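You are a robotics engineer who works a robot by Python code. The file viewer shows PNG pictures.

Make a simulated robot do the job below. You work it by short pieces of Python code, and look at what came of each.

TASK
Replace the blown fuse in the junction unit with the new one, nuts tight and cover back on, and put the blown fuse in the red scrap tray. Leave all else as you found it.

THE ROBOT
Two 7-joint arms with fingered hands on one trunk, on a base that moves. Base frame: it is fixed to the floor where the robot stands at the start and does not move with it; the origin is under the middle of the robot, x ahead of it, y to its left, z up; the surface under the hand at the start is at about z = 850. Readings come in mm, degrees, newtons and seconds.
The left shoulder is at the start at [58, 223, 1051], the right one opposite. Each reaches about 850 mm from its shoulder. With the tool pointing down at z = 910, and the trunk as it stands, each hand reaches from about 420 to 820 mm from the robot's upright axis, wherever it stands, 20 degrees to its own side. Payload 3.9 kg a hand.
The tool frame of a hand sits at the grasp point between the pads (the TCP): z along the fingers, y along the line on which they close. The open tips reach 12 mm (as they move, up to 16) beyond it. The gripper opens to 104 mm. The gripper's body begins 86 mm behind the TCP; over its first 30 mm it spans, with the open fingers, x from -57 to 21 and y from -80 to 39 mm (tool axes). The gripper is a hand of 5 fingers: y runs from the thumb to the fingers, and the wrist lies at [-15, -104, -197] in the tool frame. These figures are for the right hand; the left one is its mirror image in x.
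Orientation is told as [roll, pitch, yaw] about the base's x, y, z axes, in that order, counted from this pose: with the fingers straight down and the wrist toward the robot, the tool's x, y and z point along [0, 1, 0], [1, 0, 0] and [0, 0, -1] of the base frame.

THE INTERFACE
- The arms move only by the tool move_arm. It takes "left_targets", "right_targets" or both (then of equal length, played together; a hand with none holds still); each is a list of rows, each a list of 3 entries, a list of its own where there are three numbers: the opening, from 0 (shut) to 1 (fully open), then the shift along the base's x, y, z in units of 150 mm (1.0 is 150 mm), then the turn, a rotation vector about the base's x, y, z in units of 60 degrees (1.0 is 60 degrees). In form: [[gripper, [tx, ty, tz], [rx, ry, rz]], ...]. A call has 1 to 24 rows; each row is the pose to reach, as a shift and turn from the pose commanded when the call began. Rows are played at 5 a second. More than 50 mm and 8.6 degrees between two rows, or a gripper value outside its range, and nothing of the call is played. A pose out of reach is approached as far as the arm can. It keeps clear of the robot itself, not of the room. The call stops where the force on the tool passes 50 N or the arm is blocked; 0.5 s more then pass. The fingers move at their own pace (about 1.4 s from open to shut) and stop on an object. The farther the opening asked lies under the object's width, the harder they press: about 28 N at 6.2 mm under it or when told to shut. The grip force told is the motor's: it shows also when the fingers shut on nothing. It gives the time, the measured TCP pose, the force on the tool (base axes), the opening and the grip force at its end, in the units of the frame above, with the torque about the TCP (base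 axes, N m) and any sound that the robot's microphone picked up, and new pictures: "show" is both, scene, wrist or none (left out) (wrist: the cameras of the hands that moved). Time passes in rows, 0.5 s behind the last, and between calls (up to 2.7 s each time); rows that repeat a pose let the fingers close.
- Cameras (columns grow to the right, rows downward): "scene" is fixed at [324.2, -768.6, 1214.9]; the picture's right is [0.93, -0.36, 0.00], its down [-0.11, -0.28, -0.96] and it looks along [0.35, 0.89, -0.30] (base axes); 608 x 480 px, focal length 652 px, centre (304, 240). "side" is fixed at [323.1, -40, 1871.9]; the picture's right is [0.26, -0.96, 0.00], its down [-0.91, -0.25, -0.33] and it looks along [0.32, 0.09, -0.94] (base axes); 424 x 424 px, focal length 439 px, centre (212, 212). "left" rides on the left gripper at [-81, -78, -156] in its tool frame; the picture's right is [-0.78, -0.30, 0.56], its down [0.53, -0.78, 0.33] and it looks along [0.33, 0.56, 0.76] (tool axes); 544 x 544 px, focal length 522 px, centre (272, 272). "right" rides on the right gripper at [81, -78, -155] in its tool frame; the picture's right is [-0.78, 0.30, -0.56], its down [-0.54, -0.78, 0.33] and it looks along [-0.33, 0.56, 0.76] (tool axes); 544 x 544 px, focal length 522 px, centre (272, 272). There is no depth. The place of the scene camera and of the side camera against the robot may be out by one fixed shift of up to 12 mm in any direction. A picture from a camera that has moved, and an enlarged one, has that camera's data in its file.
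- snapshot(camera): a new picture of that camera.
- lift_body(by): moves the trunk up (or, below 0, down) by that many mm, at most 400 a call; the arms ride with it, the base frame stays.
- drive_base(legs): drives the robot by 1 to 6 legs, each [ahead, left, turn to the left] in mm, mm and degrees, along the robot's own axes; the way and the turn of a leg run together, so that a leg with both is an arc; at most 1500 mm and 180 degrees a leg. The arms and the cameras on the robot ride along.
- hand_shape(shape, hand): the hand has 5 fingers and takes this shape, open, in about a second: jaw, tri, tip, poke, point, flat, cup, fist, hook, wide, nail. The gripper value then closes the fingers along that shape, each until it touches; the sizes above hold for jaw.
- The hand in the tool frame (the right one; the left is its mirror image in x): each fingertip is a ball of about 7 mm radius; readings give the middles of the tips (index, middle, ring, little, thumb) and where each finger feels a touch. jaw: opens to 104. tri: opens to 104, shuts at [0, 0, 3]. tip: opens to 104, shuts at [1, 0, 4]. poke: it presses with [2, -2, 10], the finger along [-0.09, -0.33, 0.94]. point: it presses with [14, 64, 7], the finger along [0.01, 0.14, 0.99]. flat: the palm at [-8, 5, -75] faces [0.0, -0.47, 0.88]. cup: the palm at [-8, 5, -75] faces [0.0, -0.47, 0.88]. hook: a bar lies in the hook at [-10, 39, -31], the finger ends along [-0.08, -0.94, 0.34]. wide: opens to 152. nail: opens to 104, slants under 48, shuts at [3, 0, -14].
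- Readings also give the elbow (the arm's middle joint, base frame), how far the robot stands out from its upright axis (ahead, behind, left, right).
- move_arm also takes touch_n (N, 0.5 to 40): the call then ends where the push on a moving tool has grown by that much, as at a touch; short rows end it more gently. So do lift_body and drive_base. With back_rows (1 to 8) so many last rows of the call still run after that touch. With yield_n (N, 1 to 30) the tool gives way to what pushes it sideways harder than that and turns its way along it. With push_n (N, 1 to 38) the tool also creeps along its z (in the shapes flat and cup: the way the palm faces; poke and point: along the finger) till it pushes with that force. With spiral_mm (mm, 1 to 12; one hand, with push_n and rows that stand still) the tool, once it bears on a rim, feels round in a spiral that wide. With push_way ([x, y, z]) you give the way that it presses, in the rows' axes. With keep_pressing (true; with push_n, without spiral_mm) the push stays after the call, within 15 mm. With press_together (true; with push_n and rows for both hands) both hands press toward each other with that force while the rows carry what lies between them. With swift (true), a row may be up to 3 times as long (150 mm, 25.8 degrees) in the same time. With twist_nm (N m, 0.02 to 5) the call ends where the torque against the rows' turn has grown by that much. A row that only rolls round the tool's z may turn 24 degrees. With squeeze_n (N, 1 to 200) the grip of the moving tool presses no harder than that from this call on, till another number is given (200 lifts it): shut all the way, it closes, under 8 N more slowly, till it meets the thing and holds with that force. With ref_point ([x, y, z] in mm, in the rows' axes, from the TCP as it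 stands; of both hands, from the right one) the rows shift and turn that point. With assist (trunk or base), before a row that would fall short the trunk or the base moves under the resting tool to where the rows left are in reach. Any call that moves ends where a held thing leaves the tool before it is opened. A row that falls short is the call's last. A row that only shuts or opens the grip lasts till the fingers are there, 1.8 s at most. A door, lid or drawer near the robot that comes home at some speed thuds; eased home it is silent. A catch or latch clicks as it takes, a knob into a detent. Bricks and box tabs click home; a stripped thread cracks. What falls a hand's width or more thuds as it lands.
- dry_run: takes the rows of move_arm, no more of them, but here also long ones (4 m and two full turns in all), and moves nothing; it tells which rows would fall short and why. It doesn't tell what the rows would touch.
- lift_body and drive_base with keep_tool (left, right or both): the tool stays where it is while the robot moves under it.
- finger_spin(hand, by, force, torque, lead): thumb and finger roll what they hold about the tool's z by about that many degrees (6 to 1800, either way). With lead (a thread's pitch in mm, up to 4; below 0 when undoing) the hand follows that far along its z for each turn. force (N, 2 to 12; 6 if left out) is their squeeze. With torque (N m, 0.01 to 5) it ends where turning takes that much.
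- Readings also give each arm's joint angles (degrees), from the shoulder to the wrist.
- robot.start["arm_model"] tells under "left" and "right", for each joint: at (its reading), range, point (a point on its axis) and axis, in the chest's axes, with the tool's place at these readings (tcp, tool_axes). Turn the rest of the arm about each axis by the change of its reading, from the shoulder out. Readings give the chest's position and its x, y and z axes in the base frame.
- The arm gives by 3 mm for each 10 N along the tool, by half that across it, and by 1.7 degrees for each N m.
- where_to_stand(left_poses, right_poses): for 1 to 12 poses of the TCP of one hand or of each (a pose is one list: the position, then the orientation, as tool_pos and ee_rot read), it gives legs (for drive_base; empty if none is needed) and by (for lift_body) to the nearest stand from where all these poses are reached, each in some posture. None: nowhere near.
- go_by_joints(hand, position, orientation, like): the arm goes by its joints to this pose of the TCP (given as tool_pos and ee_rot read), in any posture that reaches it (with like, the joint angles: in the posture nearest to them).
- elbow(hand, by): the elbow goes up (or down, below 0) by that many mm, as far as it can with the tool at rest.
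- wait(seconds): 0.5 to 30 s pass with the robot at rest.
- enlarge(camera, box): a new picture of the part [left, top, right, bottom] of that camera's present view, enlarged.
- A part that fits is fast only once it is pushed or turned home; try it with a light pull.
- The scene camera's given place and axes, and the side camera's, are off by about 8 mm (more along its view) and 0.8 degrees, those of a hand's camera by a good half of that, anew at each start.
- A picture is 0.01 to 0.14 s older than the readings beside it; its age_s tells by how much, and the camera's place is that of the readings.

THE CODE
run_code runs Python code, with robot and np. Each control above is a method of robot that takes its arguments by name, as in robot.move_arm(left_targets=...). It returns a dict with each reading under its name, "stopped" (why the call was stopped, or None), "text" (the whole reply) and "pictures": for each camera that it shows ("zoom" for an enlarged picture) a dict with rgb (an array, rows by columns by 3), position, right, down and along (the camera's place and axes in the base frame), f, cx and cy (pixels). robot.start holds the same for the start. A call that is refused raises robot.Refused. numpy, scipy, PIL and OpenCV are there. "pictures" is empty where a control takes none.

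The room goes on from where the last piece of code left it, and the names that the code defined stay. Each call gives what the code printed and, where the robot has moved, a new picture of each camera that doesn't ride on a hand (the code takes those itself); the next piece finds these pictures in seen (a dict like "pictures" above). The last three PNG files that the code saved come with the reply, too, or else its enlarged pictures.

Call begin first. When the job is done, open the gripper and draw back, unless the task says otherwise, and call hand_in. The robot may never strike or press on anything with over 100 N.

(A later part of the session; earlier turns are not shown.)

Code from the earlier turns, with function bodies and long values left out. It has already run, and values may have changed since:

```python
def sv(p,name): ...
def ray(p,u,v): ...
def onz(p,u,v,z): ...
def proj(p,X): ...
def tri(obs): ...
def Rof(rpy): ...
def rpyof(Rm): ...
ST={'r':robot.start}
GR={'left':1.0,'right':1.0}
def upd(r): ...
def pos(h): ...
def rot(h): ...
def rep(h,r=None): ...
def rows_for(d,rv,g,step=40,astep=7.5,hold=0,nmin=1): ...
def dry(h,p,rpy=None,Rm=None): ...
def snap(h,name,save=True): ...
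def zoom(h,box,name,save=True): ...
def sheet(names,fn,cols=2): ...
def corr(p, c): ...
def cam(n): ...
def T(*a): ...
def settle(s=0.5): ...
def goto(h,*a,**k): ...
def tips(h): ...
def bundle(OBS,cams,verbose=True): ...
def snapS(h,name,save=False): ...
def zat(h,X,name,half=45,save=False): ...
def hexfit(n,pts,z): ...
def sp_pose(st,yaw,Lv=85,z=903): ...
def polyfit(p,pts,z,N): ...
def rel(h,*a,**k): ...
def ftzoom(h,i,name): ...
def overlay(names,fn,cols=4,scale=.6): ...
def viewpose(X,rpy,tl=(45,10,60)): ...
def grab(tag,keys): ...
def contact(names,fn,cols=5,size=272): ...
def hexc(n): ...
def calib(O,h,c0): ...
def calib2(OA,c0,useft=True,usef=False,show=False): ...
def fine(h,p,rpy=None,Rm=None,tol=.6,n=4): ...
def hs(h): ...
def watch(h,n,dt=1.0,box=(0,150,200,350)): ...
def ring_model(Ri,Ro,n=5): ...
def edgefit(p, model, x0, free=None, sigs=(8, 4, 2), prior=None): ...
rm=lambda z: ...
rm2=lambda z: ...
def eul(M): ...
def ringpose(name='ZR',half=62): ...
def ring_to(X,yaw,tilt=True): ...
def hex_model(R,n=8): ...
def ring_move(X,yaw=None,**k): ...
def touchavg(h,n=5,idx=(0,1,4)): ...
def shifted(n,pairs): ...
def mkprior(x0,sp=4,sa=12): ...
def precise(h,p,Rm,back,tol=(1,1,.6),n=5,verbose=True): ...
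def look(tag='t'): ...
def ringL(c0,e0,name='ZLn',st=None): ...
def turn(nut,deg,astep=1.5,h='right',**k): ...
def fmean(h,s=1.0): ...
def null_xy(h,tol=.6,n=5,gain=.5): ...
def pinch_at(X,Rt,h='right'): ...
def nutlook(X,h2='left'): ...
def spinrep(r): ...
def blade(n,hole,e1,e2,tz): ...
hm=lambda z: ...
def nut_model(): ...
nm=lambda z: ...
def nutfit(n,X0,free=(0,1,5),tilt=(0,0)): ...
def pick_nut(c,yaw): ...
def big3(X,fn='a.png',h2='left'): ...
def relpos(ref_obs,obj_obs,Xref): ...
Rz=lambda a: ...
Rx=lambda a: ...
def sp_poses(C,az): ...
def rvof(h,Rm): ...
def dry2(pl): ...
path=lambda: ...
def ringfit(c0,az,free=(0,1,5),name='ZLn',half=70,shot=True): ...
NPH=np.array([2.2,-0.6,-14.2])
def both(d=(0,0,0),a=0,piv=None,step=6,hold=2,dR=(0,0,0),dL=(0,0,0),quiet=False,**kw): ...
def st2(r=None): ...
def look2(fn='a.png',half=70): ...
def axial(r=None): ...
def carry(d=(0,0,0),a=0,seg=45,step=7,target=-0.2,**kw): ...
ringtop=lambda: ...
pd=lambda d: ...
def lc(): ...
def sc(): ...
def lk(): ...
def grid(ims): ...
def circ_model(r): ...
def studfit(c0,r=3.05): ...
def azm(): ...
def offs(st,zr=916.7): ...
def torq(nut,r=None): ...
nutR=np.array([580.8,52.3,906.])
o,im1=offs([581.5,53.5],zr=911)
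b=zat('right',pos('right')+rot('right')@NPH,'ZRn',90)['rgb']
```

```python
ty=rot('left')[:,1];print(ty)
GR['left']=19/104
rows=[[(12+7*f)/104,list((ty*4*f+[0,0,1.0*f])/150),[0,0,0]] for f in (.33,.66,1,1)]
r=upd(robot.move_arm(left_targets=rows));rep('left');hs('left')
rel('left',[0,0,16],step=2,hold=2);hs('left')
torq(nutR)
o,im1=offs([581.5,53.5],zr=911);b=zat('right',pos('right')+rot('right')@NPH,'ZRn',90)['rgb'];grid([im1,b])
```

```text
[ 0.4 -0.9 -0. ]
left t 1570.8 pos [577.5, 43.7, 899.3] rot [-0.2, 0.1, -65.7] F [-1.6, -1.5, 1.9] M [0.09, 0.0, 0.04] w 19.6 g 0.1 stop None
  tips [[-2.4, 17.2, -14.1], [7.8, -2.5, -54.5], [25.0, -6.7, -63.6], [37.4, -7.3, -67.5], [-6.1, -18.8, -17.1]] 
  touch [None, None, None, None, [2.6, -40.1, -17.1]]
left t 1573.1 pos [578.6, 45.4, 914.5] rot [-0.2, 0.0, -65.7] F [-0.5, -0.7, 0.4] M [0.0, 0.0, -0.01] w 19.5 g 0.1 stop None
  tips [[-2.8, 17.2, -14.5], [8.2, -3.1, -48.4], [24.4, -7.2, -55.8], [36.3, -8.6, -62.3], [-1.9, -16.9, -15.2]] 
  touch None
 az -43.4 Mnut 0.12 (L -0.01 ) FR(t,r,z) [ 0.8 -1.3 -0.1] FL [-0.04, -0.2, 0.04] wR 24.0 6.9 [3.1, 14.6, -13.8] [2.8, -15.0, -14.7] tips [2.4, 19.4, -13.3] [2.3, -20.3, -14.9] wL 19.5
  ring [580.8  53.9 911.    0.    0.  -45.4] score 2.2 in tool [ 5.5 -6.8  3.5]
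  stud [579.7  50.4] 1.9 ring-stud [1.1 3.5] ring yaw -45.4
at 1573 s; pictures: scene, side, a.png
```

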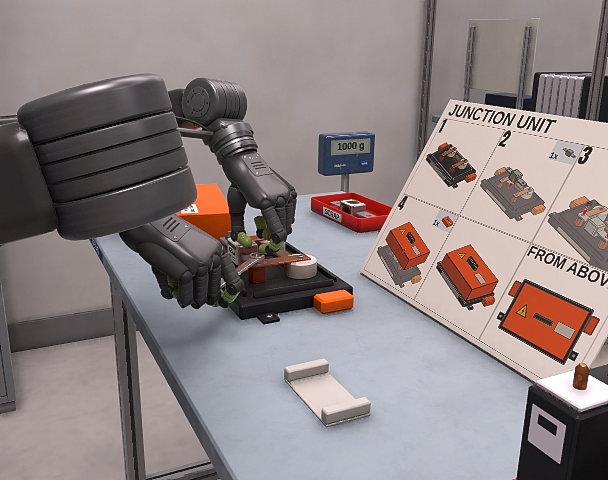

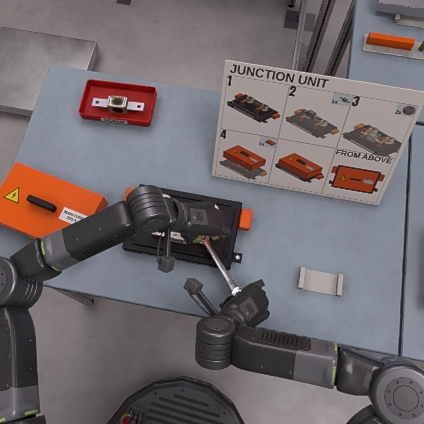

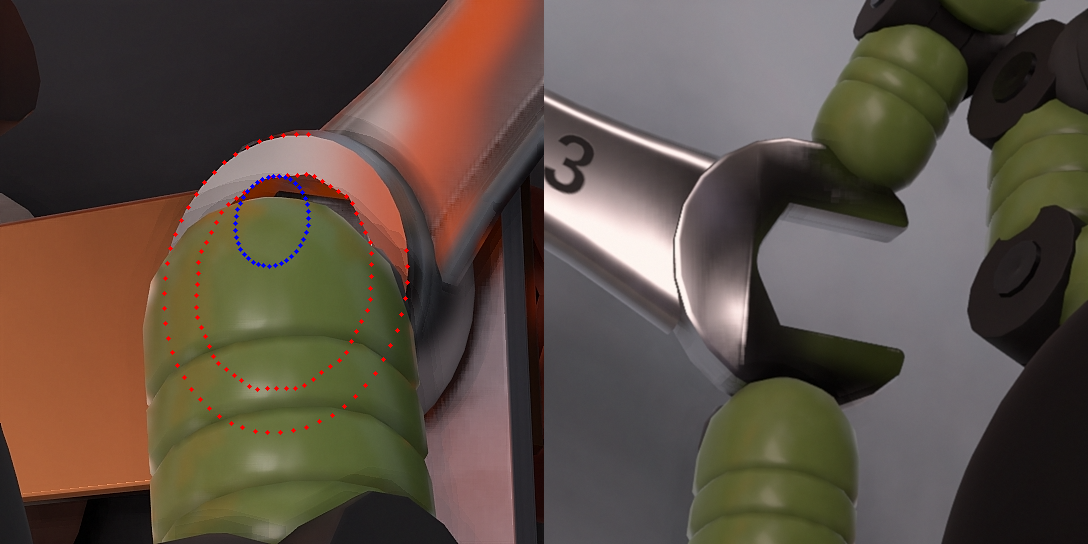

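```python
rel('left',[0,0,30],step=10,hold=0)
goto('left',[562,170,962],Rm=Rof([0,0,-80]),step=20,astep=4,hold=1,touch_n=5)
nutR=np.array([581.3,52.6,906.])
def arcrows(piv,angs,h='right'):
    p0=pos(h);return [[GR[h],list((Rz(a)@(p0-piv)-(p0-piv))/150),[0,0,a/60]] for a in angs]
r=robot.dry_run(right_targets=arcrows(nutR,-np.arange(5,75,5)));print(r['text'].split('\n')[0])
print(ST['r']['right_joint angles'],ST['r']['right_elbow'])
settle();a=zat('left',nutR,'ZLn',60)['rgb'];grid([a]);torq(nutR)
```

```text
left t 1574.2 pos [579.6, 45.9, 943.1] rot [-0.2, 0.1, -65.7] F [0.1, -0.9, -1.3] M [0.01, -0.02, 0.01] w 19.6 g 0.0 stop None
left t 1581.0 pos [561.7, 169.4, 962.9] rot [0.1, 0.2, -80.3] F [0.9, -0.6, 0.0] M [0.01, -0.05, -0.01] w 19.6 g 0.0 stop None
right hand would fall short: row 13, 14 (row 13: the arm would meet the robot's body; short by 12.0 mm and 5.0 degrees; no clear posture reaches the last pose from here; it does with the base 71.0 mm ahead and 71.0 to the left; it does with the tool turned by [13.0, -6.0, 4.0] degrees about the base axes; with assist the robot looks for a place from which the rows are in reach)
[117.9, 23.2, -100.0, 120.0, -111.8, 98.9, -37.7] [357.8, -331.8, 1127.8]
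 az -43.6 Mnut -0.01 (L -0.06 ) FR(t,r,z) [-0.2 -2.   0. ] FL [0.61, 0.18, 0.02] wR 24.0 7.0 [2.9, 13.2, -14.2] [2.4, -15.4, -14.9] tips [2.4, 19.4, -13.3] [2.3, -20.3, -14.9] wL 19.6
at 1581 s; pictures: scene, side, a.png
```

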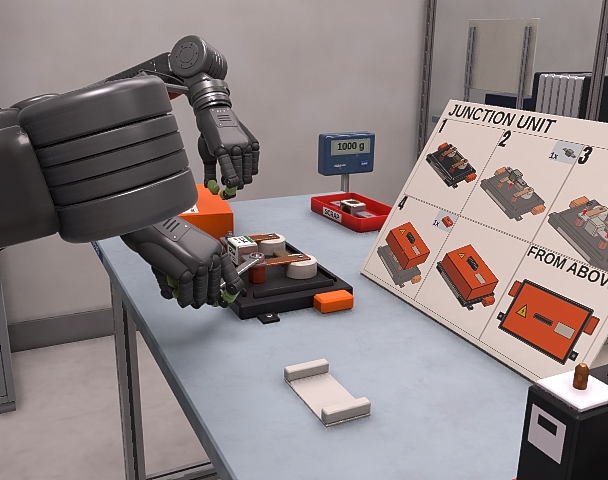

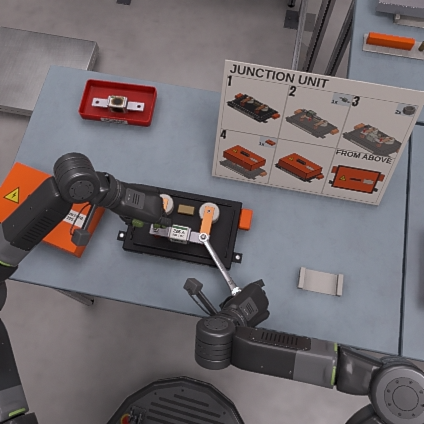

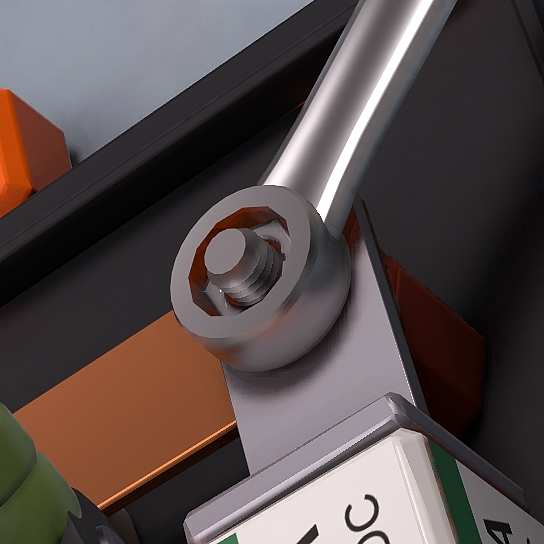

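```python
def headaz(nut):
    H=pos('right')+rot('right')@NPH;d=H-nut;return np.degrees(np.arctan2(d[1],d[0]))+90,H
def pull(nut,a,step=1.0,zt=905.3,hold=3,**kw):
    az,H=headaz(nut);r=ST['r'];F=np.array(r.get('right_mean force') or r['right_wrist_force'])@Rz(az)
    e=Rz(az)@np.array([0,np.clip(F[1]*.35,-1,1),np.clip((zt-H[2])*.4,-.6,.6)])
    n=max(1,int(np.ceil(abs(np.radians(a))*152/step)));p0=pos('right')
    rows=[[GR['right'],list((Rz(a*f)@(p0-nut)-(p0-nut)+e*f)/150),[0,0,a*f/60]] for f in np.arange(1,n+1)/n]
    r=upd(robot.move_arm(right_targets=rows+[rows[-1]]*hold,**kw))
    for ln in r['text'].split('\n'):
        if any(w in ln for w in('short','sound','heard','click','thud','crack')): print('  !!',ln)
    if r['stopped']: print('  stop:',r['stopped'][:90]);settle()
    return tq(nut)
def tq(nut):
    r=ST['r'];F=np.array(r.get('right_mean force') or r['right_wrist_force']);az,H=headaz(nut)
    M=np.cross(pos('right')-nut,F)[2]/1000+r['right_moment'][2];t=r.get('right_touch') or [None]*5
    print(' az %.1f M %.2f'%(az,M),'F(t,r,z)',np.round(F@Rz(az),1),'z %.1f R %.1f'%(H[2],np.hypot(*(H-nut)[:2])),'w',r['right_grip_width'],r['right_grasp_force'],t[0],t[4],'tipy',r['right_fingertips'][0][1],r['right_fingertips'][4][1])
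    return M
for i in range(10):
    if pull(nutR,-2.5,step=1.3,touch_n=4)>0.5: break
a=zat('left',nutR,'ZLn',45)['rgb'];grid([a])
```

```text
az -46.7 M 0.06 F(t,r,z) [ 0.6 -0.5 -0. ] z 905.2 R 153.2 w 24.0 6.9 [2.6, 14.2, -13.8] [2.9, -15.0, -14.4] tipy 19.4 -20.3
 az -48.6 M 0.11 F(t,r,z) [0.9 0.2 0.1] z 904.1 R 153.0 w 24.0 6.9 [2.9, 13.8, -14.5] [2.9, -15.0, -15.1] tipy 19.4 -20.3
 az -51.1 M 0.08 F(t,r,z) [0.4 1.  0.2] z 904.4 R 153.1 w 23.9 6.6 [3.1, 14.3, -13.9] [2.3, -14.6, -14.9] tipy 19.4 -19.4
 az -54.0 M 0.13 F(t,r,z) [ 0.8  0.1 -0.2] z 905.7 R 152.5 w 23.6 6.7 [3.8, 14.1, -13.8] [3.1, -15.8, -15.0] tipy 19.4 -20.0
 az -56.1 M 0.19 F(t,r,z) [ 1.  -0.6  0.2] z 905.9 R 151.9 w 23.6 6.8 [2.8, 14.5, -14.2] [2.4, -15.3, -15.0] tipy 19.4 -20.0
 az -58.5 M 0.12 F(t,r,z) [ 0.7 -0.4  0.2] z 905.3 R 152.3 w 23.6 7.0 [3.0, 14.0, -14.3] [3.3, -15.4, -15.0] tipy 19.4 -20.0
 az -61.0 M 0.19 F(t,r,z) [1.1 0.7 0.4] z 904.8 R 154.4 w 23.6 7.4 [3.1, 13.4, -14.1] [2.8, -15.1, -14.7] tipy 19.4 -20.0
 az -63.3 M 0.18 F(t,r,z) [1.  0.4 0.3] z 905.7 R 152.9 w 23.6 6.7 [3.2, 14.2, -14.3] [2.8, -14.9, -14.7] tipy 19.4 -20.0
 az -66.1 M 0.18 F(t,r,z) [ 1.  -1.6  0.6] z 905.3 R 152.7 w 23.6 7.6 [3.2, 13.9, -14.4] [3.2, -15.2, -15.0] tipy 19.4 -20.0
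 az -68.8 M 0.24 F(t,r,z) [ 1.3 -0.4  0.4] z 904.0 R 152.7 w 23.6 7.2 [2.6, 14.0, -13.8] [2.5, -15.2, -15.1] tipy 19.4 -20.0
at 1602 s; pictures: scene, side, a.png
```

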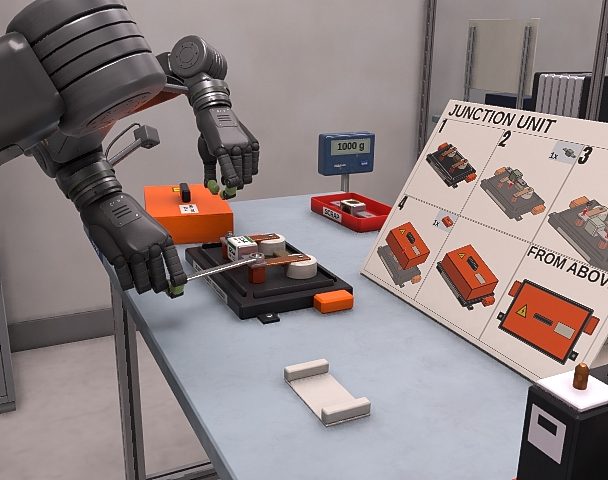

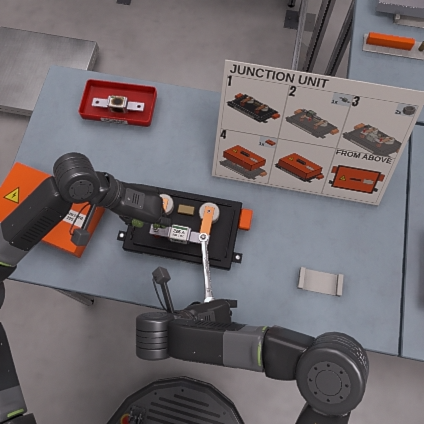

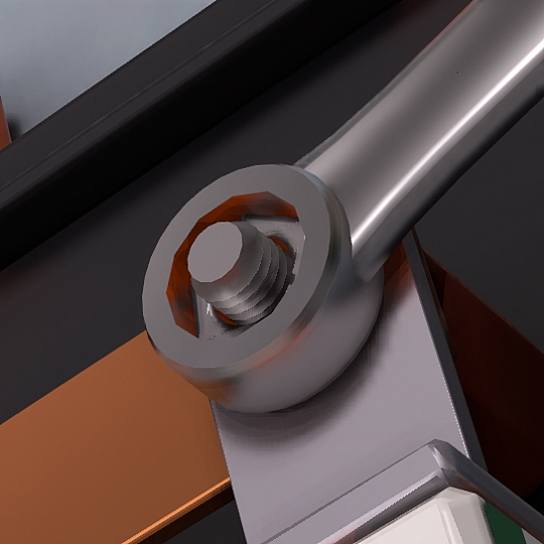

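```python
for i in range(12):
    if pull(nutR,-2.5,step=1.3,touch_n=4)>0.9: break
a=zat('left',nutR,'ZLn',45)['rgb'];grid([a])
print(ST['r']['right_joint angles'],ST['r']['right_elbow'])
```

```text
az -71.2 M 0.12 F(t,r,z) [0.6 0.7 0.2] z 904.7 R 152.5 w 23.6 7.0 [3.3, 13.7, -14.8] [2.1, -15.2, -15.5] tipy 19.4 -20.0
 az -73.2 M 0.20 F(t,r,z) [ 1.3  0.  -0.1] z 906.4 R 153.7 w 23.6 7.0 [2.9, 14.5, -13.9] [3.5, -15.3, -14.8] tipy 19.4 -20.0
 az -75.7 M 0.20 F(t,r,z) [ 1.2 -0.4  0.2] z 904.1 R 153.6 w 23.6 6.7 [3.3, 13.1, -13.8] [2.6, -14.9, -15.2] tipy 19.4 -20.0
 az -78.4 M 0.18 F(t,r,z) [1.3 0.1 0.2] z 906.8 R 154.3 w 23.6 6.8 [2.8, 13.2, -14.2] [2.5, -15.5, -14.6] tipy 19.4 -20.0
 az -81.3 M 0.23 F(t,r,z) [ 1.5 -0.1  0.4] z 904.9 R 152.9 w 23.7 7.5 [3.0, 14.1, -13.5] [3.4, -13.9, -14.9] tipy 19.4 -20.0
 az -83.8 M 0.25 F(t,r,z) [1.9 1.  0.5] z 905.5 R 154.0 w 23.7 7.2 [2.7, 14.4, -14.8] [1.6, -14.1, -15.5] tipy 19.4 -20.1
 az -86.3 M 0.33 F(t,r,z) [2.2 0.2 0.2] z 904.3 R 154.8 w 23.6 7.4 [2.9, 14.3, -14.5] [3.3, -14.3, -15.3] tipy 19.4 -19.6
 az -88.7 M 0.23 F(t,r,z) [ 1.7 -0.5  0.6] z 905.6 R 153.7 w 23.6 7.1 [3.4, 14.0, -14.2] [3.3, -14.2, -14.8] tipy 19.4 -19.6
 az 269.4 M 0.38 F(t,r,z) [ 2.4 -0.3  0.8] z 905.3 R 154.3 w 23.6 6.8 [2.7, 14.3, -13.7] [3.0, -13.8, -14.5] tipy 19.4 -19.6
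 az 266.4 M 0.22 F(t,r,z) [ 1.3 -0.9  0.1] z 905.6 R 153.8 w 23.6 7.4 [3.1, 13.9, -14.3] [3.4, -14.0, -14.6] tipy 19.4 -19.6
 az 263.7 M 0.29 F(t,r,z) [ 1.7 -1.5  0.6] z 907.4 R 153.7 w 23.6 7.0 [3.2, 13.8, -14.4] [2.8, -13.9, -14.7] tipy 19.4 -19.6
 az 261.0 M 0.32 F(t,r,z) [ 2.1 -1.6  0.9] z 905.4 R 153.9 w 23.6 7.4 [3.3, 13.3, -14.1] [2.9, -13.9, -15.0] tipy 19.4 -19.6
[120.3, -16.4, -102.4, 77.3, -75.5, 116.0, 10.4] [353.7, -110.5, 1138.8]
at 1626 s; pictures: scene, side, a.png
```

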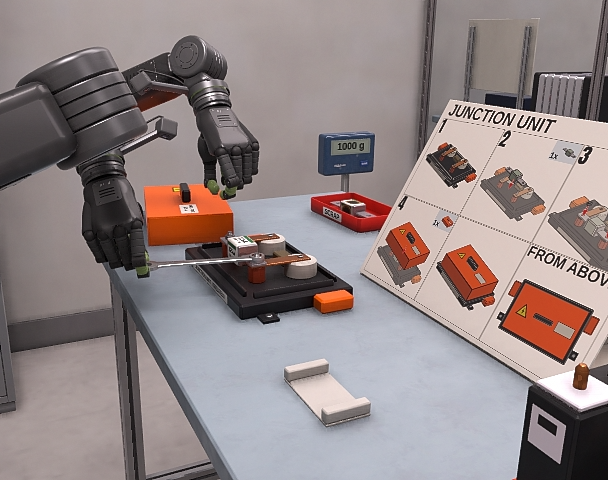

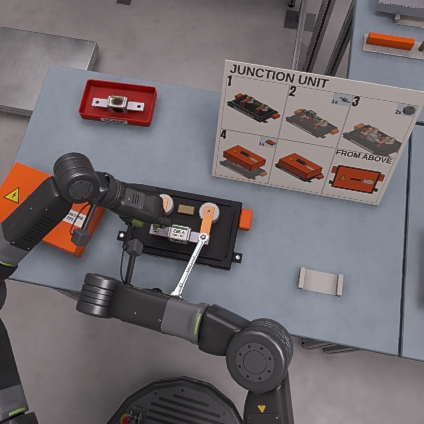

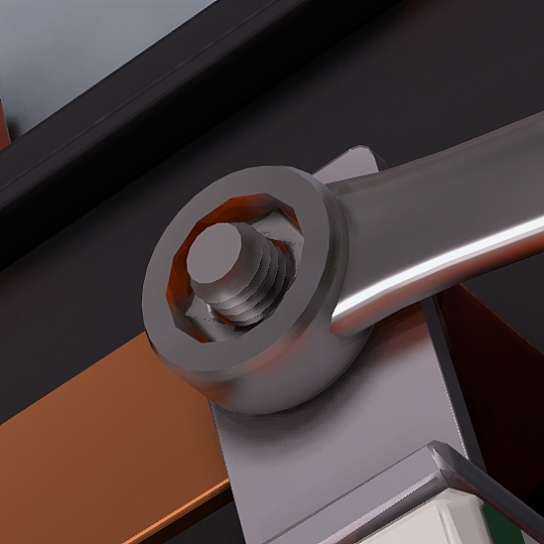

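```python
pull(nutR,2.5,step=1.0);pull(nutR,0)
r=upd(robot.hand_shape(shape='tip',hand='left'))
GR['left']=18/104;rel('left',[0,0,0],hold=5);hs('left')
GR['left']=32/104;rel('left',[0,0,0],hold=3);hs('left')
az,H=headaz(nutR);az=(az+180)%360-180;print(az)
def Lpose(C,az,ly=-25,TP=np.array([-1,0,4.])):
    RL=Rz(az+ly)@Rof([0,0,0]);return np.array(C)-RL@TP,RL
p,RL=Lpose([581.5,53,950],az)
L=[];R_=[]
for z,a in [(960,0),(909,0),(925,0),(925,40),(925,80),(925,120),(909,120)]:
    p,RL=Lpose([581.5,53,z],az+a);L.append([GR['left'],list((p-pos('left'))/150),list(rvof('left',RL)/60)])
    row=arcrows(nutR,[a])[0];row[1][2]=(16/150 if z==925 else 0);R_.append(row)
print(robot.dry_run(left_targets=L,right_targets=R_)['text'])
```

```text
az 263.6 M 0.02 F(t,r,z) [ 0.3  0.8 -0.3] z 903.2 R 154.3 w 23.9 3.4 [4.2, 14.3, -13.6] [2.4, -14.1, -14.9] tipy 19.4 -19.6
 az 263.8 M 0.00 F(t,r,z) [ 0.1  0.2 -0. ] z 904.1 R 153.5 w 24.1 3.4 [3.1, 14.0, -14.2] [2.8, -15.2, -15.0] tipy 19.4 -19.6
left t 1633.2 pos [561.7, 169.9, 963.1] rot [0.0, 0.2, -80.3] F [-0.6, -0.9, 0.0] M [-0.02, 0.02, -0.02] w 19.2 g 0.1 stop None
  tips [[-1.3, 15.3, 4.1], [9.0, -3.1, -47.0], [25.1, -6.7, -54.7], [36.2, -8.6, -62.3], [-0.3, -17.5, 2.9]] 
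  touch None
left t 1634.4 pos [561.7, 169.9, 963.1] rot [0.0, 0.2, -80.3] F [-0.4, 0.4, 0.2] M [0.0, -0.03, 0.0] w 33.1 g 0.1 stop None
  tips [[0.9, 22.8, 4.6], [9.0, -3.1, -47.0], [25.1, -6.7, -54.7], [36.2, -8.6, -62.3], [0.5, -24.6, 3.3]] 
  touch None
-96.21573386385808
every row is in reach
left fingertips at the last pose, as now bent (base frame): [[604.0, 53.0, 909.0], [578.0, 62.0, 959.0], [575.0, 78.0, 967.0], [574.0, 89.0, 975.0], [557.0, 54.0, 909.0]]
right fingertips at the last pose, as now bent (base frame): [[660.0, -80.0, 905.0], [649.0, -108.0, 942.0], [655.0, -125.0, 945.0], [658.0, -137.0, 947.0], [625.0, -97.0, 906.0]]
at 1634 s; pictures: scene, side
```

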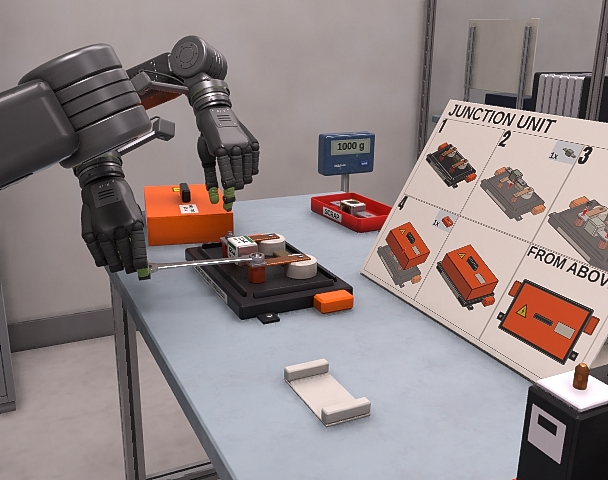

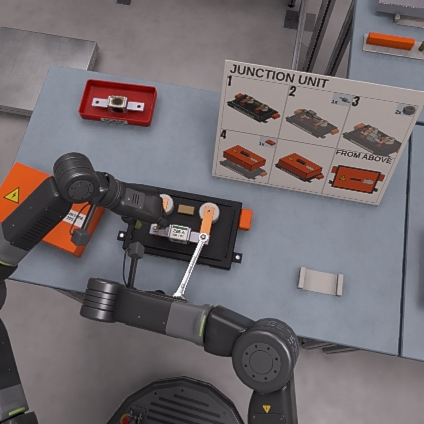

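```python
TP=np.array([-0.6,-0.8,3.6])
p,RL=Lpose([581.5,53,909.5],az,-20,TP)
goto('left',Rm=RL,astep=5,touch_n=5)
goto('left',p+[0,0,45],Rm=RL,step=12,touch_n=4,hold=1)
goto('left',p+[0,0,14],Rm=RL,step=5,touch_n=3,hold=1);settle()
xr,imr=ringfit([581.5,53,910.3],az,half=80)
xs,ss,_=studfit(xr[:2]);print(xs[:2],ss)
d=zat('scene',[582,53,915],'ZSn',35)['rgb'];grid([imr,pd(d)]);tq(nutR)
```

```text
left t 1637.1 pos [561.1, 169.0, 963.6] rot [0.0, -0.5, -115.9] F [-0.4, -0.6, 1.1] M [0.01, 0.0, -0.02] w 33.1 g 0.0 stop None
left t 1642.9 pos [582.6, 53.2, 958.6] rot [0.2, 0.2, -116.5] F [0.3, -0.6, 0.6] M [-0.01, 0.0, 0.0] w 33.1 g 0.1 stop None
left t 1645.3 pos [581.1, 51.5, 926.4] rot [-0.2, 0.0, -116.0] F [-0.9, -0.3, -0.9] M [0.02, 0.04, -0.02] w 33.1 g 0.0 stop None
  ring [582.7  52.5 910.3   0.    0.  -96.9] score 4.9 in tool [ 1.1 -1.3 15.8]
[582.5  53. ] 5.581178593225815
 az 263.8 M 0.05 F(t,r,z) [ 0.2 -0.8 -0.1] z 904.1 R 153.7 w 23.8 4.8 [4.0, 14.3, -13.6] [3.1, -15.0, -14.9] tipy 19.4 -21.5
at 1646 s; pictures: scene, side, a.png
```

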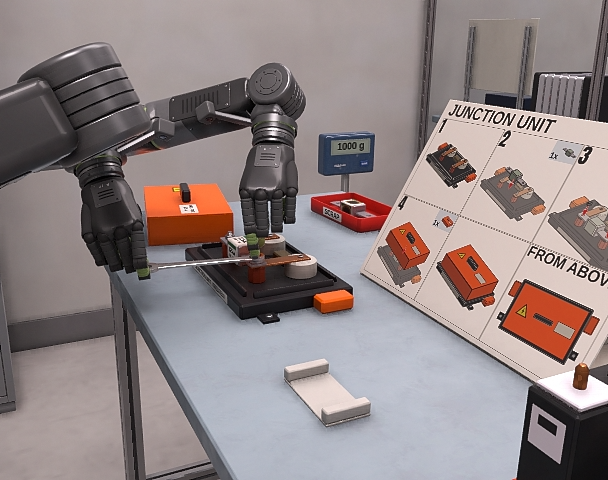

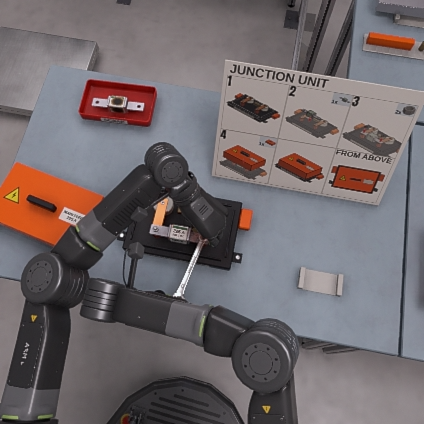

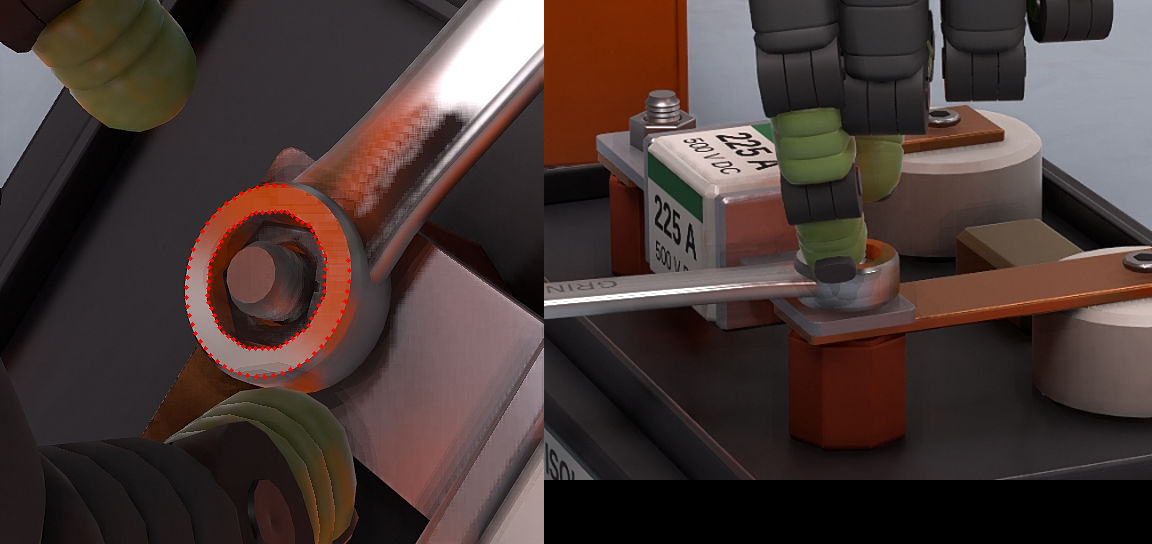

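```python
GR['left']=26/104;rel('left',[0,0,0],hold=3);hs('left')
p,RL=Lpose([582.6,52.7,909.6],az,-20,TP)
goto('left',p+[0,0,4],Rm=RL,step=2,touch_n=2.5,hold=2);hs('left')
precise('left',p+[0,0,.3],RL,[0,0,2],tol=(.7,1.2,.8),n=4);hs('left');rep('left')
xr,imr=ringfit([582.5,53,910.3],az,half=70)
d=zat('scene',[582,53,912],'ZSn',28)['rgb'];grid([imr,pd(d)])
```

```text
left t 1647.8 pos [581.2, 51.8, 926.2] rot [-0.2, 0.0, -116.0] F [0.2, -0.2, 0.5] M [-0.01, 0.0, 0.01] w 25.3 g 0.1 stop None
  tips [[-0.3, 19.3, 4.0], [8.6, -3.7, -46.9], [25.1, -6.7, -54.7], [37.2, -7.7, -61.5], [0.1, -21.1, 2.6]] 
  touch None
left t 1649.9 pos [582.2, 51.8, 916.7] rot [0.3, 0.0, -116.5] F [-0.5, 0.8, 0.7] M [0.0, 0.0, 0.03] w 25.3 g 0.0 stop None
  tips [[-0.3, 19.3, 4.0], [8.6, -3.7, -46.9], [25.1, -6.7, -54.7], [37.2, -7.7, -61.5], [0.1, -21.1, 2.6]] 
  touch None
  err(tool) [ 0.6 -0.3  3.3] rv [0.1 0.3 0.3]
  err(tool) [-0.6  0.5  1.2] rv [-0.  -0.3 -0.3]
  err(tool) [-0.2 -0.6  0.4] rv [-0.   0.2  0.1]
  tips [[-0.3, 19.3, 4.0], [8.6, -3.7, -46.9], [25.1, -6.7, -54.7], [37.2, -7.7, -61.5], [-0.8, -19.9, 3.2]] 
  touch [None, None, None, None, [-3.2, -24.1, 12.5]]
left t 1654.1 pos [582.7, 51.1, 913.9] rot [0.2, 0.1, -116.3] F [0.5, 0.3, 3.7] M [0.1, -0.05, 0.01] w 24.3 g 0.0 stop None
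  ring [583.3  52.  910.3   0.    0.  -97.7] score 4.8 in tool [ 0.1 -1.1  3.6]
at 1654 s; pictures: scene, side, a.png
```

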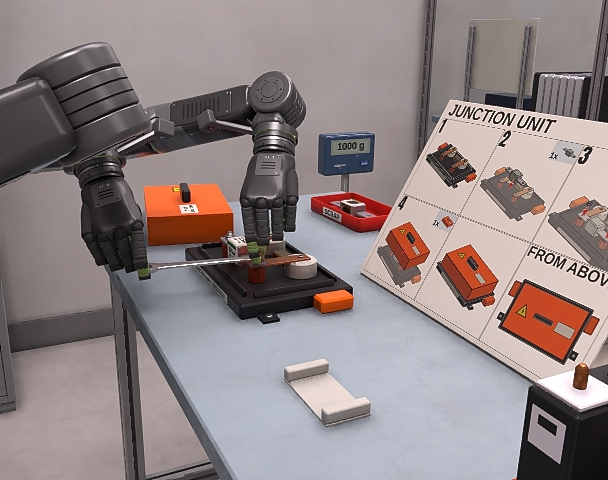

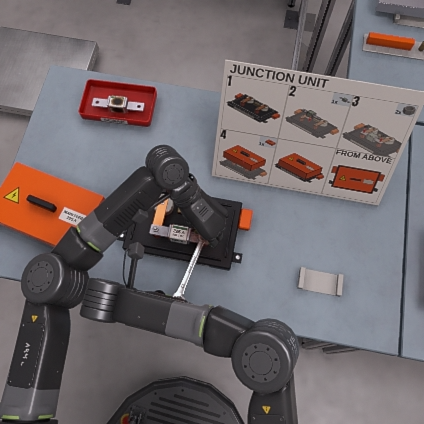

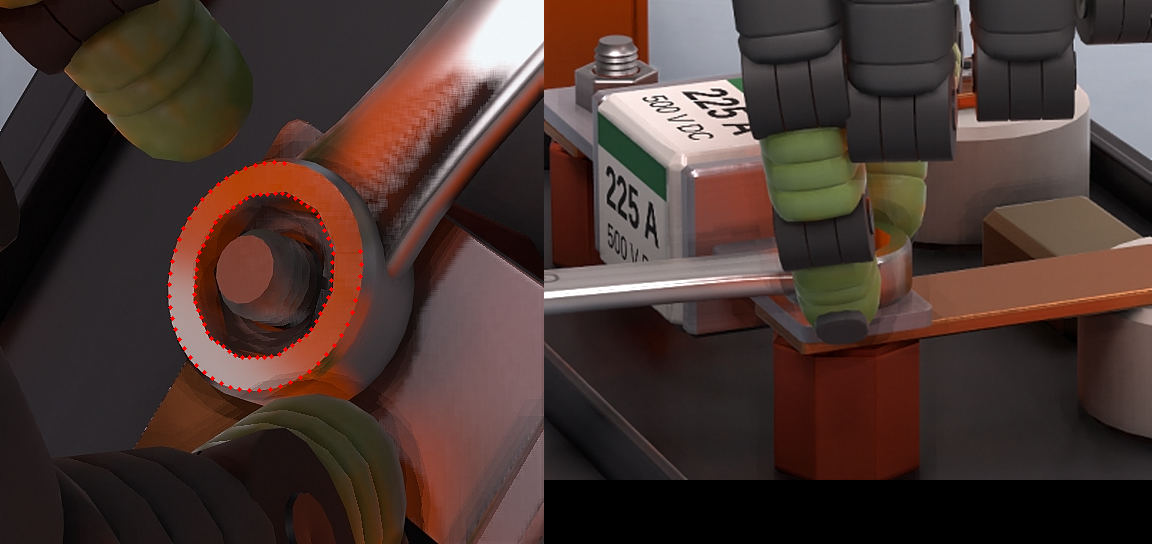

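```python
rel('left',[0,0,0.5],step=.5,hold=2)
GR['left']=0.0
r=upd(robot.move_arm(left_targets=[[0.0,[0,0,0],[0,0,0]]]*6,squeeze_n=7));rep('left');hs('left')
RT=np.array([0,-1.0,3.6]);settle();st2()
a=zat('left',nutR,'ZLn',70)['rgb']
r=both([0,0,5],step=.7,hold=2,touch_n=4)
b=zat('left',nutR,'ZLn',70)['rgb'];d=zat('scene',[582,53,912],'ZSn',28)['rgb'];grid([a,b,pd(d)])
```

```text
left t 1654.8 pos [582.7, 50.9, 913.8] rot [0.2, 0.1, -116.3] F [0.1, -0.9, 2.9] M [0.07, 0.02, 0.01] w 25.1 g 0.0 stop None
left t 1657.1 pos [582.9, 51.0, 913.9] rot [0.3, 0.0, -116.2] F [1.9, -0.2, 2.8] M [0.04, 0.0, 0.01] w 12.7 g 6.9 stop None
  tips [[-1.4, 12.8, 4.0], [7.8, -2.9, -58.1], [24.8, -4.5, -65.3], [36.7, -5.5, -71.0], [0.0, -16.6, 2.6]] 
  touch [[-1.7, 9.3, 3.1], None, None, None, [-1.1, -14.4, 5.7]]
  l [582.9, 51.0, 913.9] [0.3, 0.0, -116.2] F [2.27, -0.21, 2.69] w 12.7 g 6.7 touch [[-1.7, 8.8, 4.1], None, None, None, [-1.1, -13.1, 5.5]]
  r [429.6, 68.6, 889.9] [14.5, 0.0, -95.2] F [-2.03, -0.15, -0.75] w 23.5 g 6.8 touch [[4.3, 13.8, -13.9], None, None, None, [2.9, -14.9, -15.3]]
  t 1657.6 ringtop [583.4  51.9 910.3] az 263.6 len 156.1 dz -6.1 
  l [583.0, 51.0, 918.5] [0.1, -0.1, -116.5] F [0.7, -0.67, -0.67] w 12.3 g 2.7 touch [[-2.4, 9.3, 5.1], None, None, None, [-0.8, -10.3, 3.1]]
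  r [429.8, 69.3, 895.3] [14.4, 0.0, -95.2] F [-0.93, 0.86, -0.73] w 23.5 g 3.2 touch [[4.0, 13.5, -12.9], None, None, None, [2.9, -15.1, -14.1]]
  t 1659.8 ringtop [583.4  51.9 914.9] az 263.3 len 156.0 dz -5.3
at 1660 s; pictures: scene, side, a.png
```

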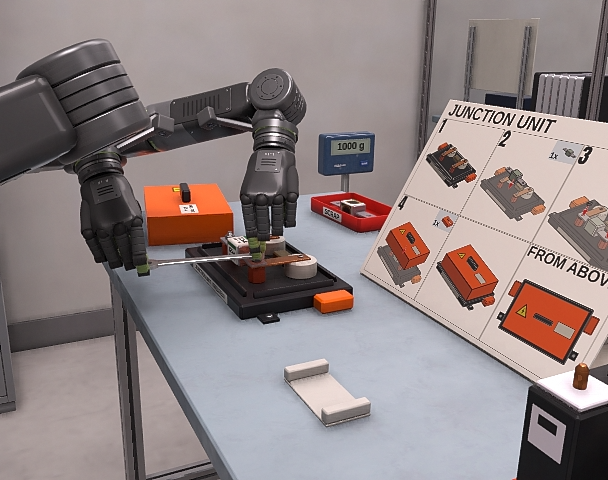

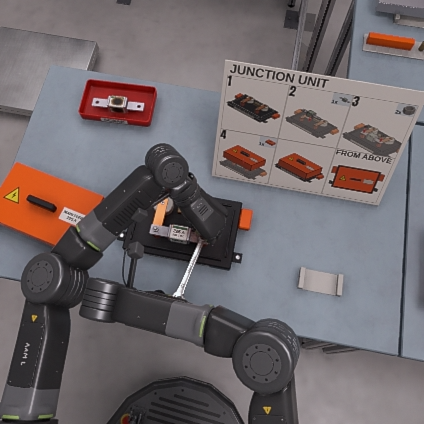

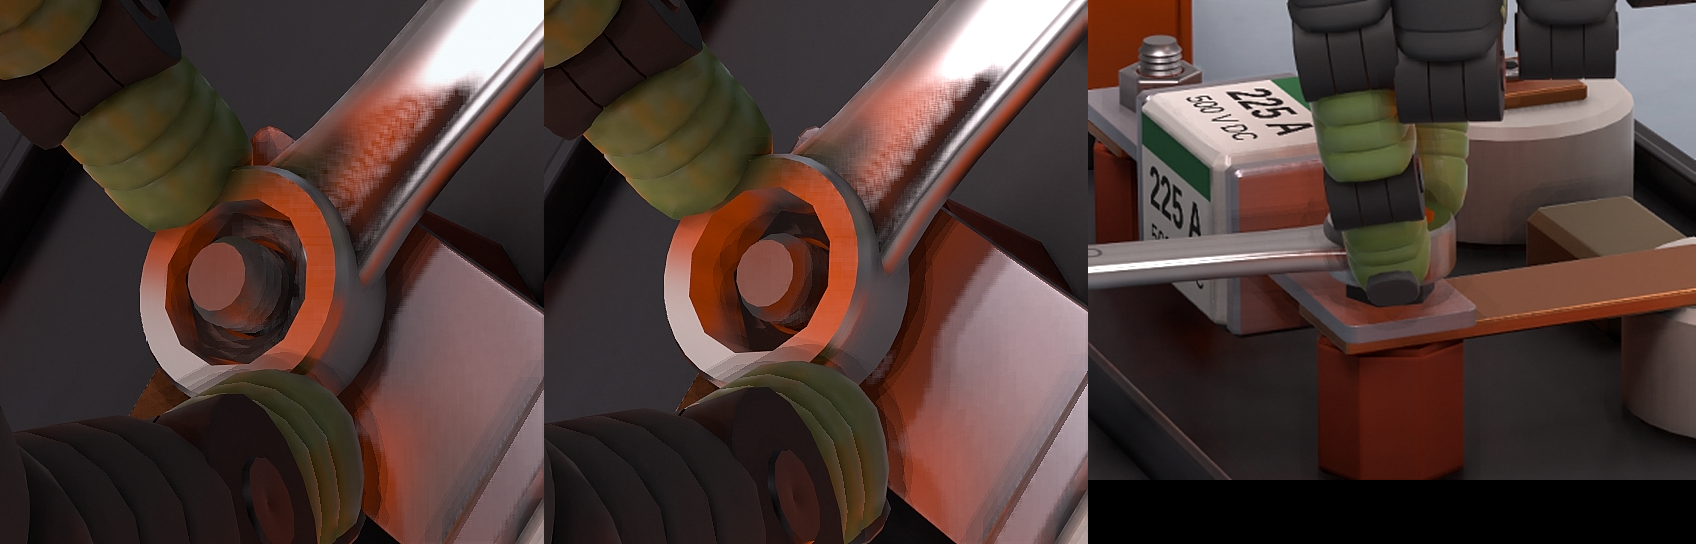

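```python
def azm():
    d=pos('right')+rot('right')@NPH-ringtop();return (np.degrees(np.arctan2(d[1],d[0]))+90+180)%360-180
def held(r):
    t=r.get('left_touch') or [None]*5;t2=r.get('right_touch') or [None]*5
    return not(t[0] is None or t[4] is None or t2[0] is None or t2[4] is None)
def swing(az1,st,z,seg=15,step=4):
    n=int(np.ceil(abs(az1-azm())/seg))
    for i in range(n):
        c,u=axial();C=ringtop();d=np.clip(np.array([*st,z])-C,-2,2)*.6
        r=both(d,a=(az1-azm())/(n-i),piv=C,step=step,hold=2,dR=-u*np.clip(c*.4,-1.3,1.3),quiet=True)
        c,u=axial();t=r.get('left_touch') or [None]*5;t2=r.get('right_touch') or [None]*5
        print('  az %.1f'%azm(),np.round(ringtop(),1),'ax %.1f'%c,'FL',r.get('left_mean force'),'wL',r['left_grip_width'],r['left_grasp_force'],t[0],t[4],'wR',r['right_grip_width'],r['right_grasp_force'],t2[0],t2[4])
        if r['stopped'] or not held(r) or abs(c)>4.5: print('STOP');break
both([0,0,5],step=1,hold=2,touch_n=4)
swing(-40,[582.5,52.3],920)
o,im1=offs([582,53],zr=ringtop()[2]);b=zat('right',pos('right')+rot('right')@NPH,'ZRn',90)['rgb'];grid([im1,b])
```

```text
l [583.1, 51.2, 923.9] [0.1, -0.1, -116.5] F [1.34, -0.31, -0.09] w 12.1 g 3.3 touch [[-2.1, 8.7, 4.8], None, None, None, [-1.1, -12.0, 3.4]]
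  r [428.5, 68.0, 899.7] [14.4, 0.0, -95.2] F [-1.6, 0.13, -0.13] w 23.8 g 3.3 touch [[4.1, 14.1, -13.2], None, None, None, [3.1, -14.9, -14.9]]
  t 1661.4 ringtop [583.5  52.1 920.3] az 263.9 len 157.3 dz -6.3 
  az -82.2 [583.3  52.2 919.9] ax 0.4 FL [0.51, -0.2, -0.35] wL 12.1 2.6 [-3.0, 8.5, 4.5] [-1.9, -12.1, 2.6] wR 23.8 2.8 [4.2, 13.9, -12.8] [3.2, -14.8, -15.0]
  az -68.6 [581.6  50.8 919.8] ax 1.7 FL [1.06, 0.79, -0.05] wL 11.8 3.0 [-2.1, 9.4, 5.3] [-0.8, -12.7, 3.1] wR 24.2 5.4 [4.0, 14.1, -13.5] [2.6, -14.0, -15.5]
  az -54.4 [582.6  52.4 919.3] ax 0.8 FL [0.72, 0.45, 0.1] wL 11.9 3.4 [-2.0, 8.4, 5.0] [-1.4, -12.0, 3.2] wR 23.4 3.6 [4.1, 13.7, -12.6] [2.7, -14.5, -13.6]
  az -40.4 [583.2  50.8 920.2] ax 0.2 FL [0.12, 0.3, -0.25] wL 12.4 3.4 [-1.7, 8.0, 4.4] [-0.9, -12.6, 2.8] wR 23.4 3.9 [4.5, 14.2, -13.0] [2.9, -15.7, -13.6]
  ring [579.7  50.9 920.2   0.    0.  -40.5] score 4.0 in tool [-2.9 -2.9  3.6]
  stud [580.7  54.1] 4.9 ring-stud [-1.  -3.2] ring yaw -40.5
at 1672 s; pictures: scene, side, a.png
```

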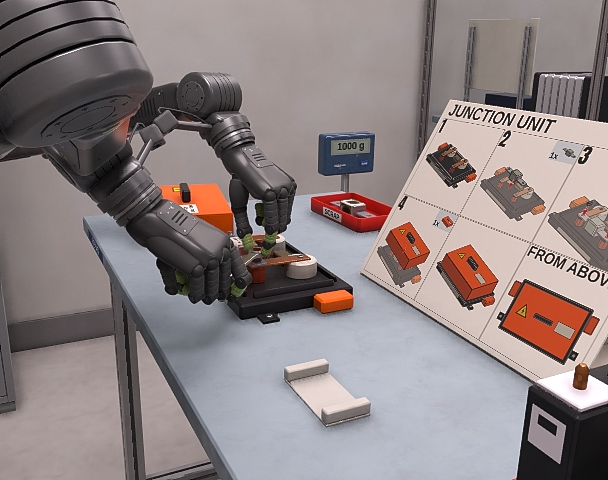

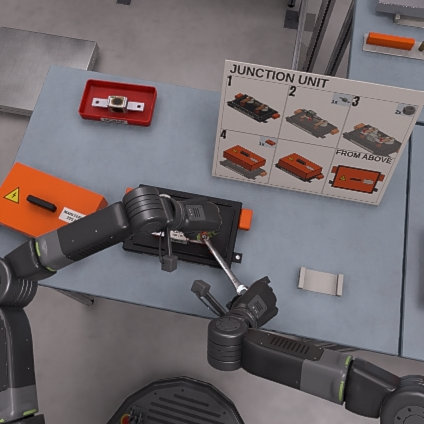

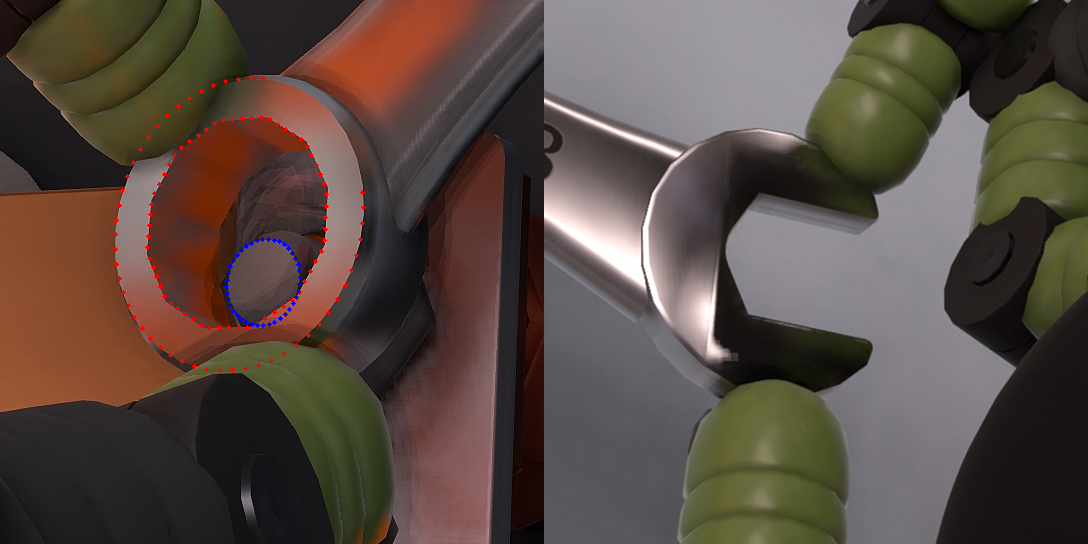

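```python
RT=np.array([-2.5,-2.2,3.6])
def swing(az1,st,z,seg=15,step=4,target=1.6):
    n=max(1,int(np.ceil(abs(az1-azm())/seg)))
    for i in range(n):
        c,u=axial();C=ringtop();d=np.clip(np.array([*st,z])-C,-2.5,2.5)*.7
        H=pos('right')+rot('right')@NPH;ez=np.clip((z-5-H[2])*.5,-1,1)-d[2]*0
        r=both(d,a=(az1-azm())/(n-i),piv=C,step=step,hold=2,dR=-u*np.clip((c-target)*.4,-1.3,1.3)+[0,0,ez-d[2]*.7],quiet=True)
        c,u=axial();t=r.get('left_touch') or [None]*5;t2=r.get('right_touch') or [None]*5
        H=pos('right')+rot('right')@NPH
        print('  az %.1f'%azm(),np.round(ringtop(),1),'len %.1f ax %.1f'%(np.hypot(*(H-ringtop())[:2]),c),'FL',r.get('left_mean force'),'wL',r['left_grip_width'],r['left_grasp_force'],t[0],t[4],'wR',r['right_grip_width'],r['right_grasp_force'],t2[0],t2[4])
        if r['stopped'] or not held(r) or abs(c)>5: print('STOP');break
swing(24.5,[581,53.5],920.5,seg=13)
o,im1=offs([581,53.5],zr=ringtop()[2]);b=zat('right',pos('right')+rot('right')@NPH,'ZRn',90)['rgb']
d=zat('scene',[582,53,912],'ZSn',22)['rgb'];grid([im1,b,pd(d)])
```

```text
az -26.5 [580.2  54.6 920. ] len 156.6 ax 2.0 FL [1.1, 1.44, -0.08] wL 11.7 6.9 [-2.2, 8.8, 3.9] [-1.1, -11.6, 3.3] wR 22.4 6.7 [4.5, 13.1, -13.1] [4.3, -14.6, -14.2]
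  az -13.4 [581.   52.8 920.4] len 156.6 ax 3.4 FL [0.67, 3.44, -0.36] wL 13.1 7.1 [-1.6, 7.9, 3.7] [-0.6, -12.0, 2.7] wR 21.5 7.1 [5.6, 12.9, -13.4] [4.7, -14.1, -14.2]
  az -1.6 [581.9  53.3 922.6] len 158.3 ax 2.3 FL [-0.01, 2.27, -0.41] wL 11.7 7.1 [-1.9, 9.0, 4.7] [-1.3, -10.6, 3.3] wR 21.4 7.0 [5.0, 13.5, -13.6] [6.2, -15.2, -14.0]
  az 11.9 [580.4  54.1 920.1] len 158.1 ax 3.3 FL [-0.47, 3.56, -0.82] wL 11.0 7.5 [-1.4, 9.3, 5.1] [-1.4, -11.3, 3.6] wR 21.5 6.9 [5.6, 13.2, -13.5] [5.3, -13.2, -14.0]
  az 24.0 [580.9  53.7 920.1] len 159.0 ax 1.9 FL [-0.49, 1.95, -0.25] wL 12.8 3.1 [-2.2, 9.0, 4.8] [-0.6, -11.6, 3.8] wR 21.5 2.9 [4.9, 12.4, -13.1] [4.9, -13.4, -12.7]
  ring [582.2  53.5 920.1   0.    0.   23.1] score 3.5 in tool [-2.8 -0.8  3.6]
  stud [581.8  54.4] 4.5 ring-stud [ 0.5 -0.8] ring yaw 23.1
at 1685 s; pictures: scene, side, a.png
```

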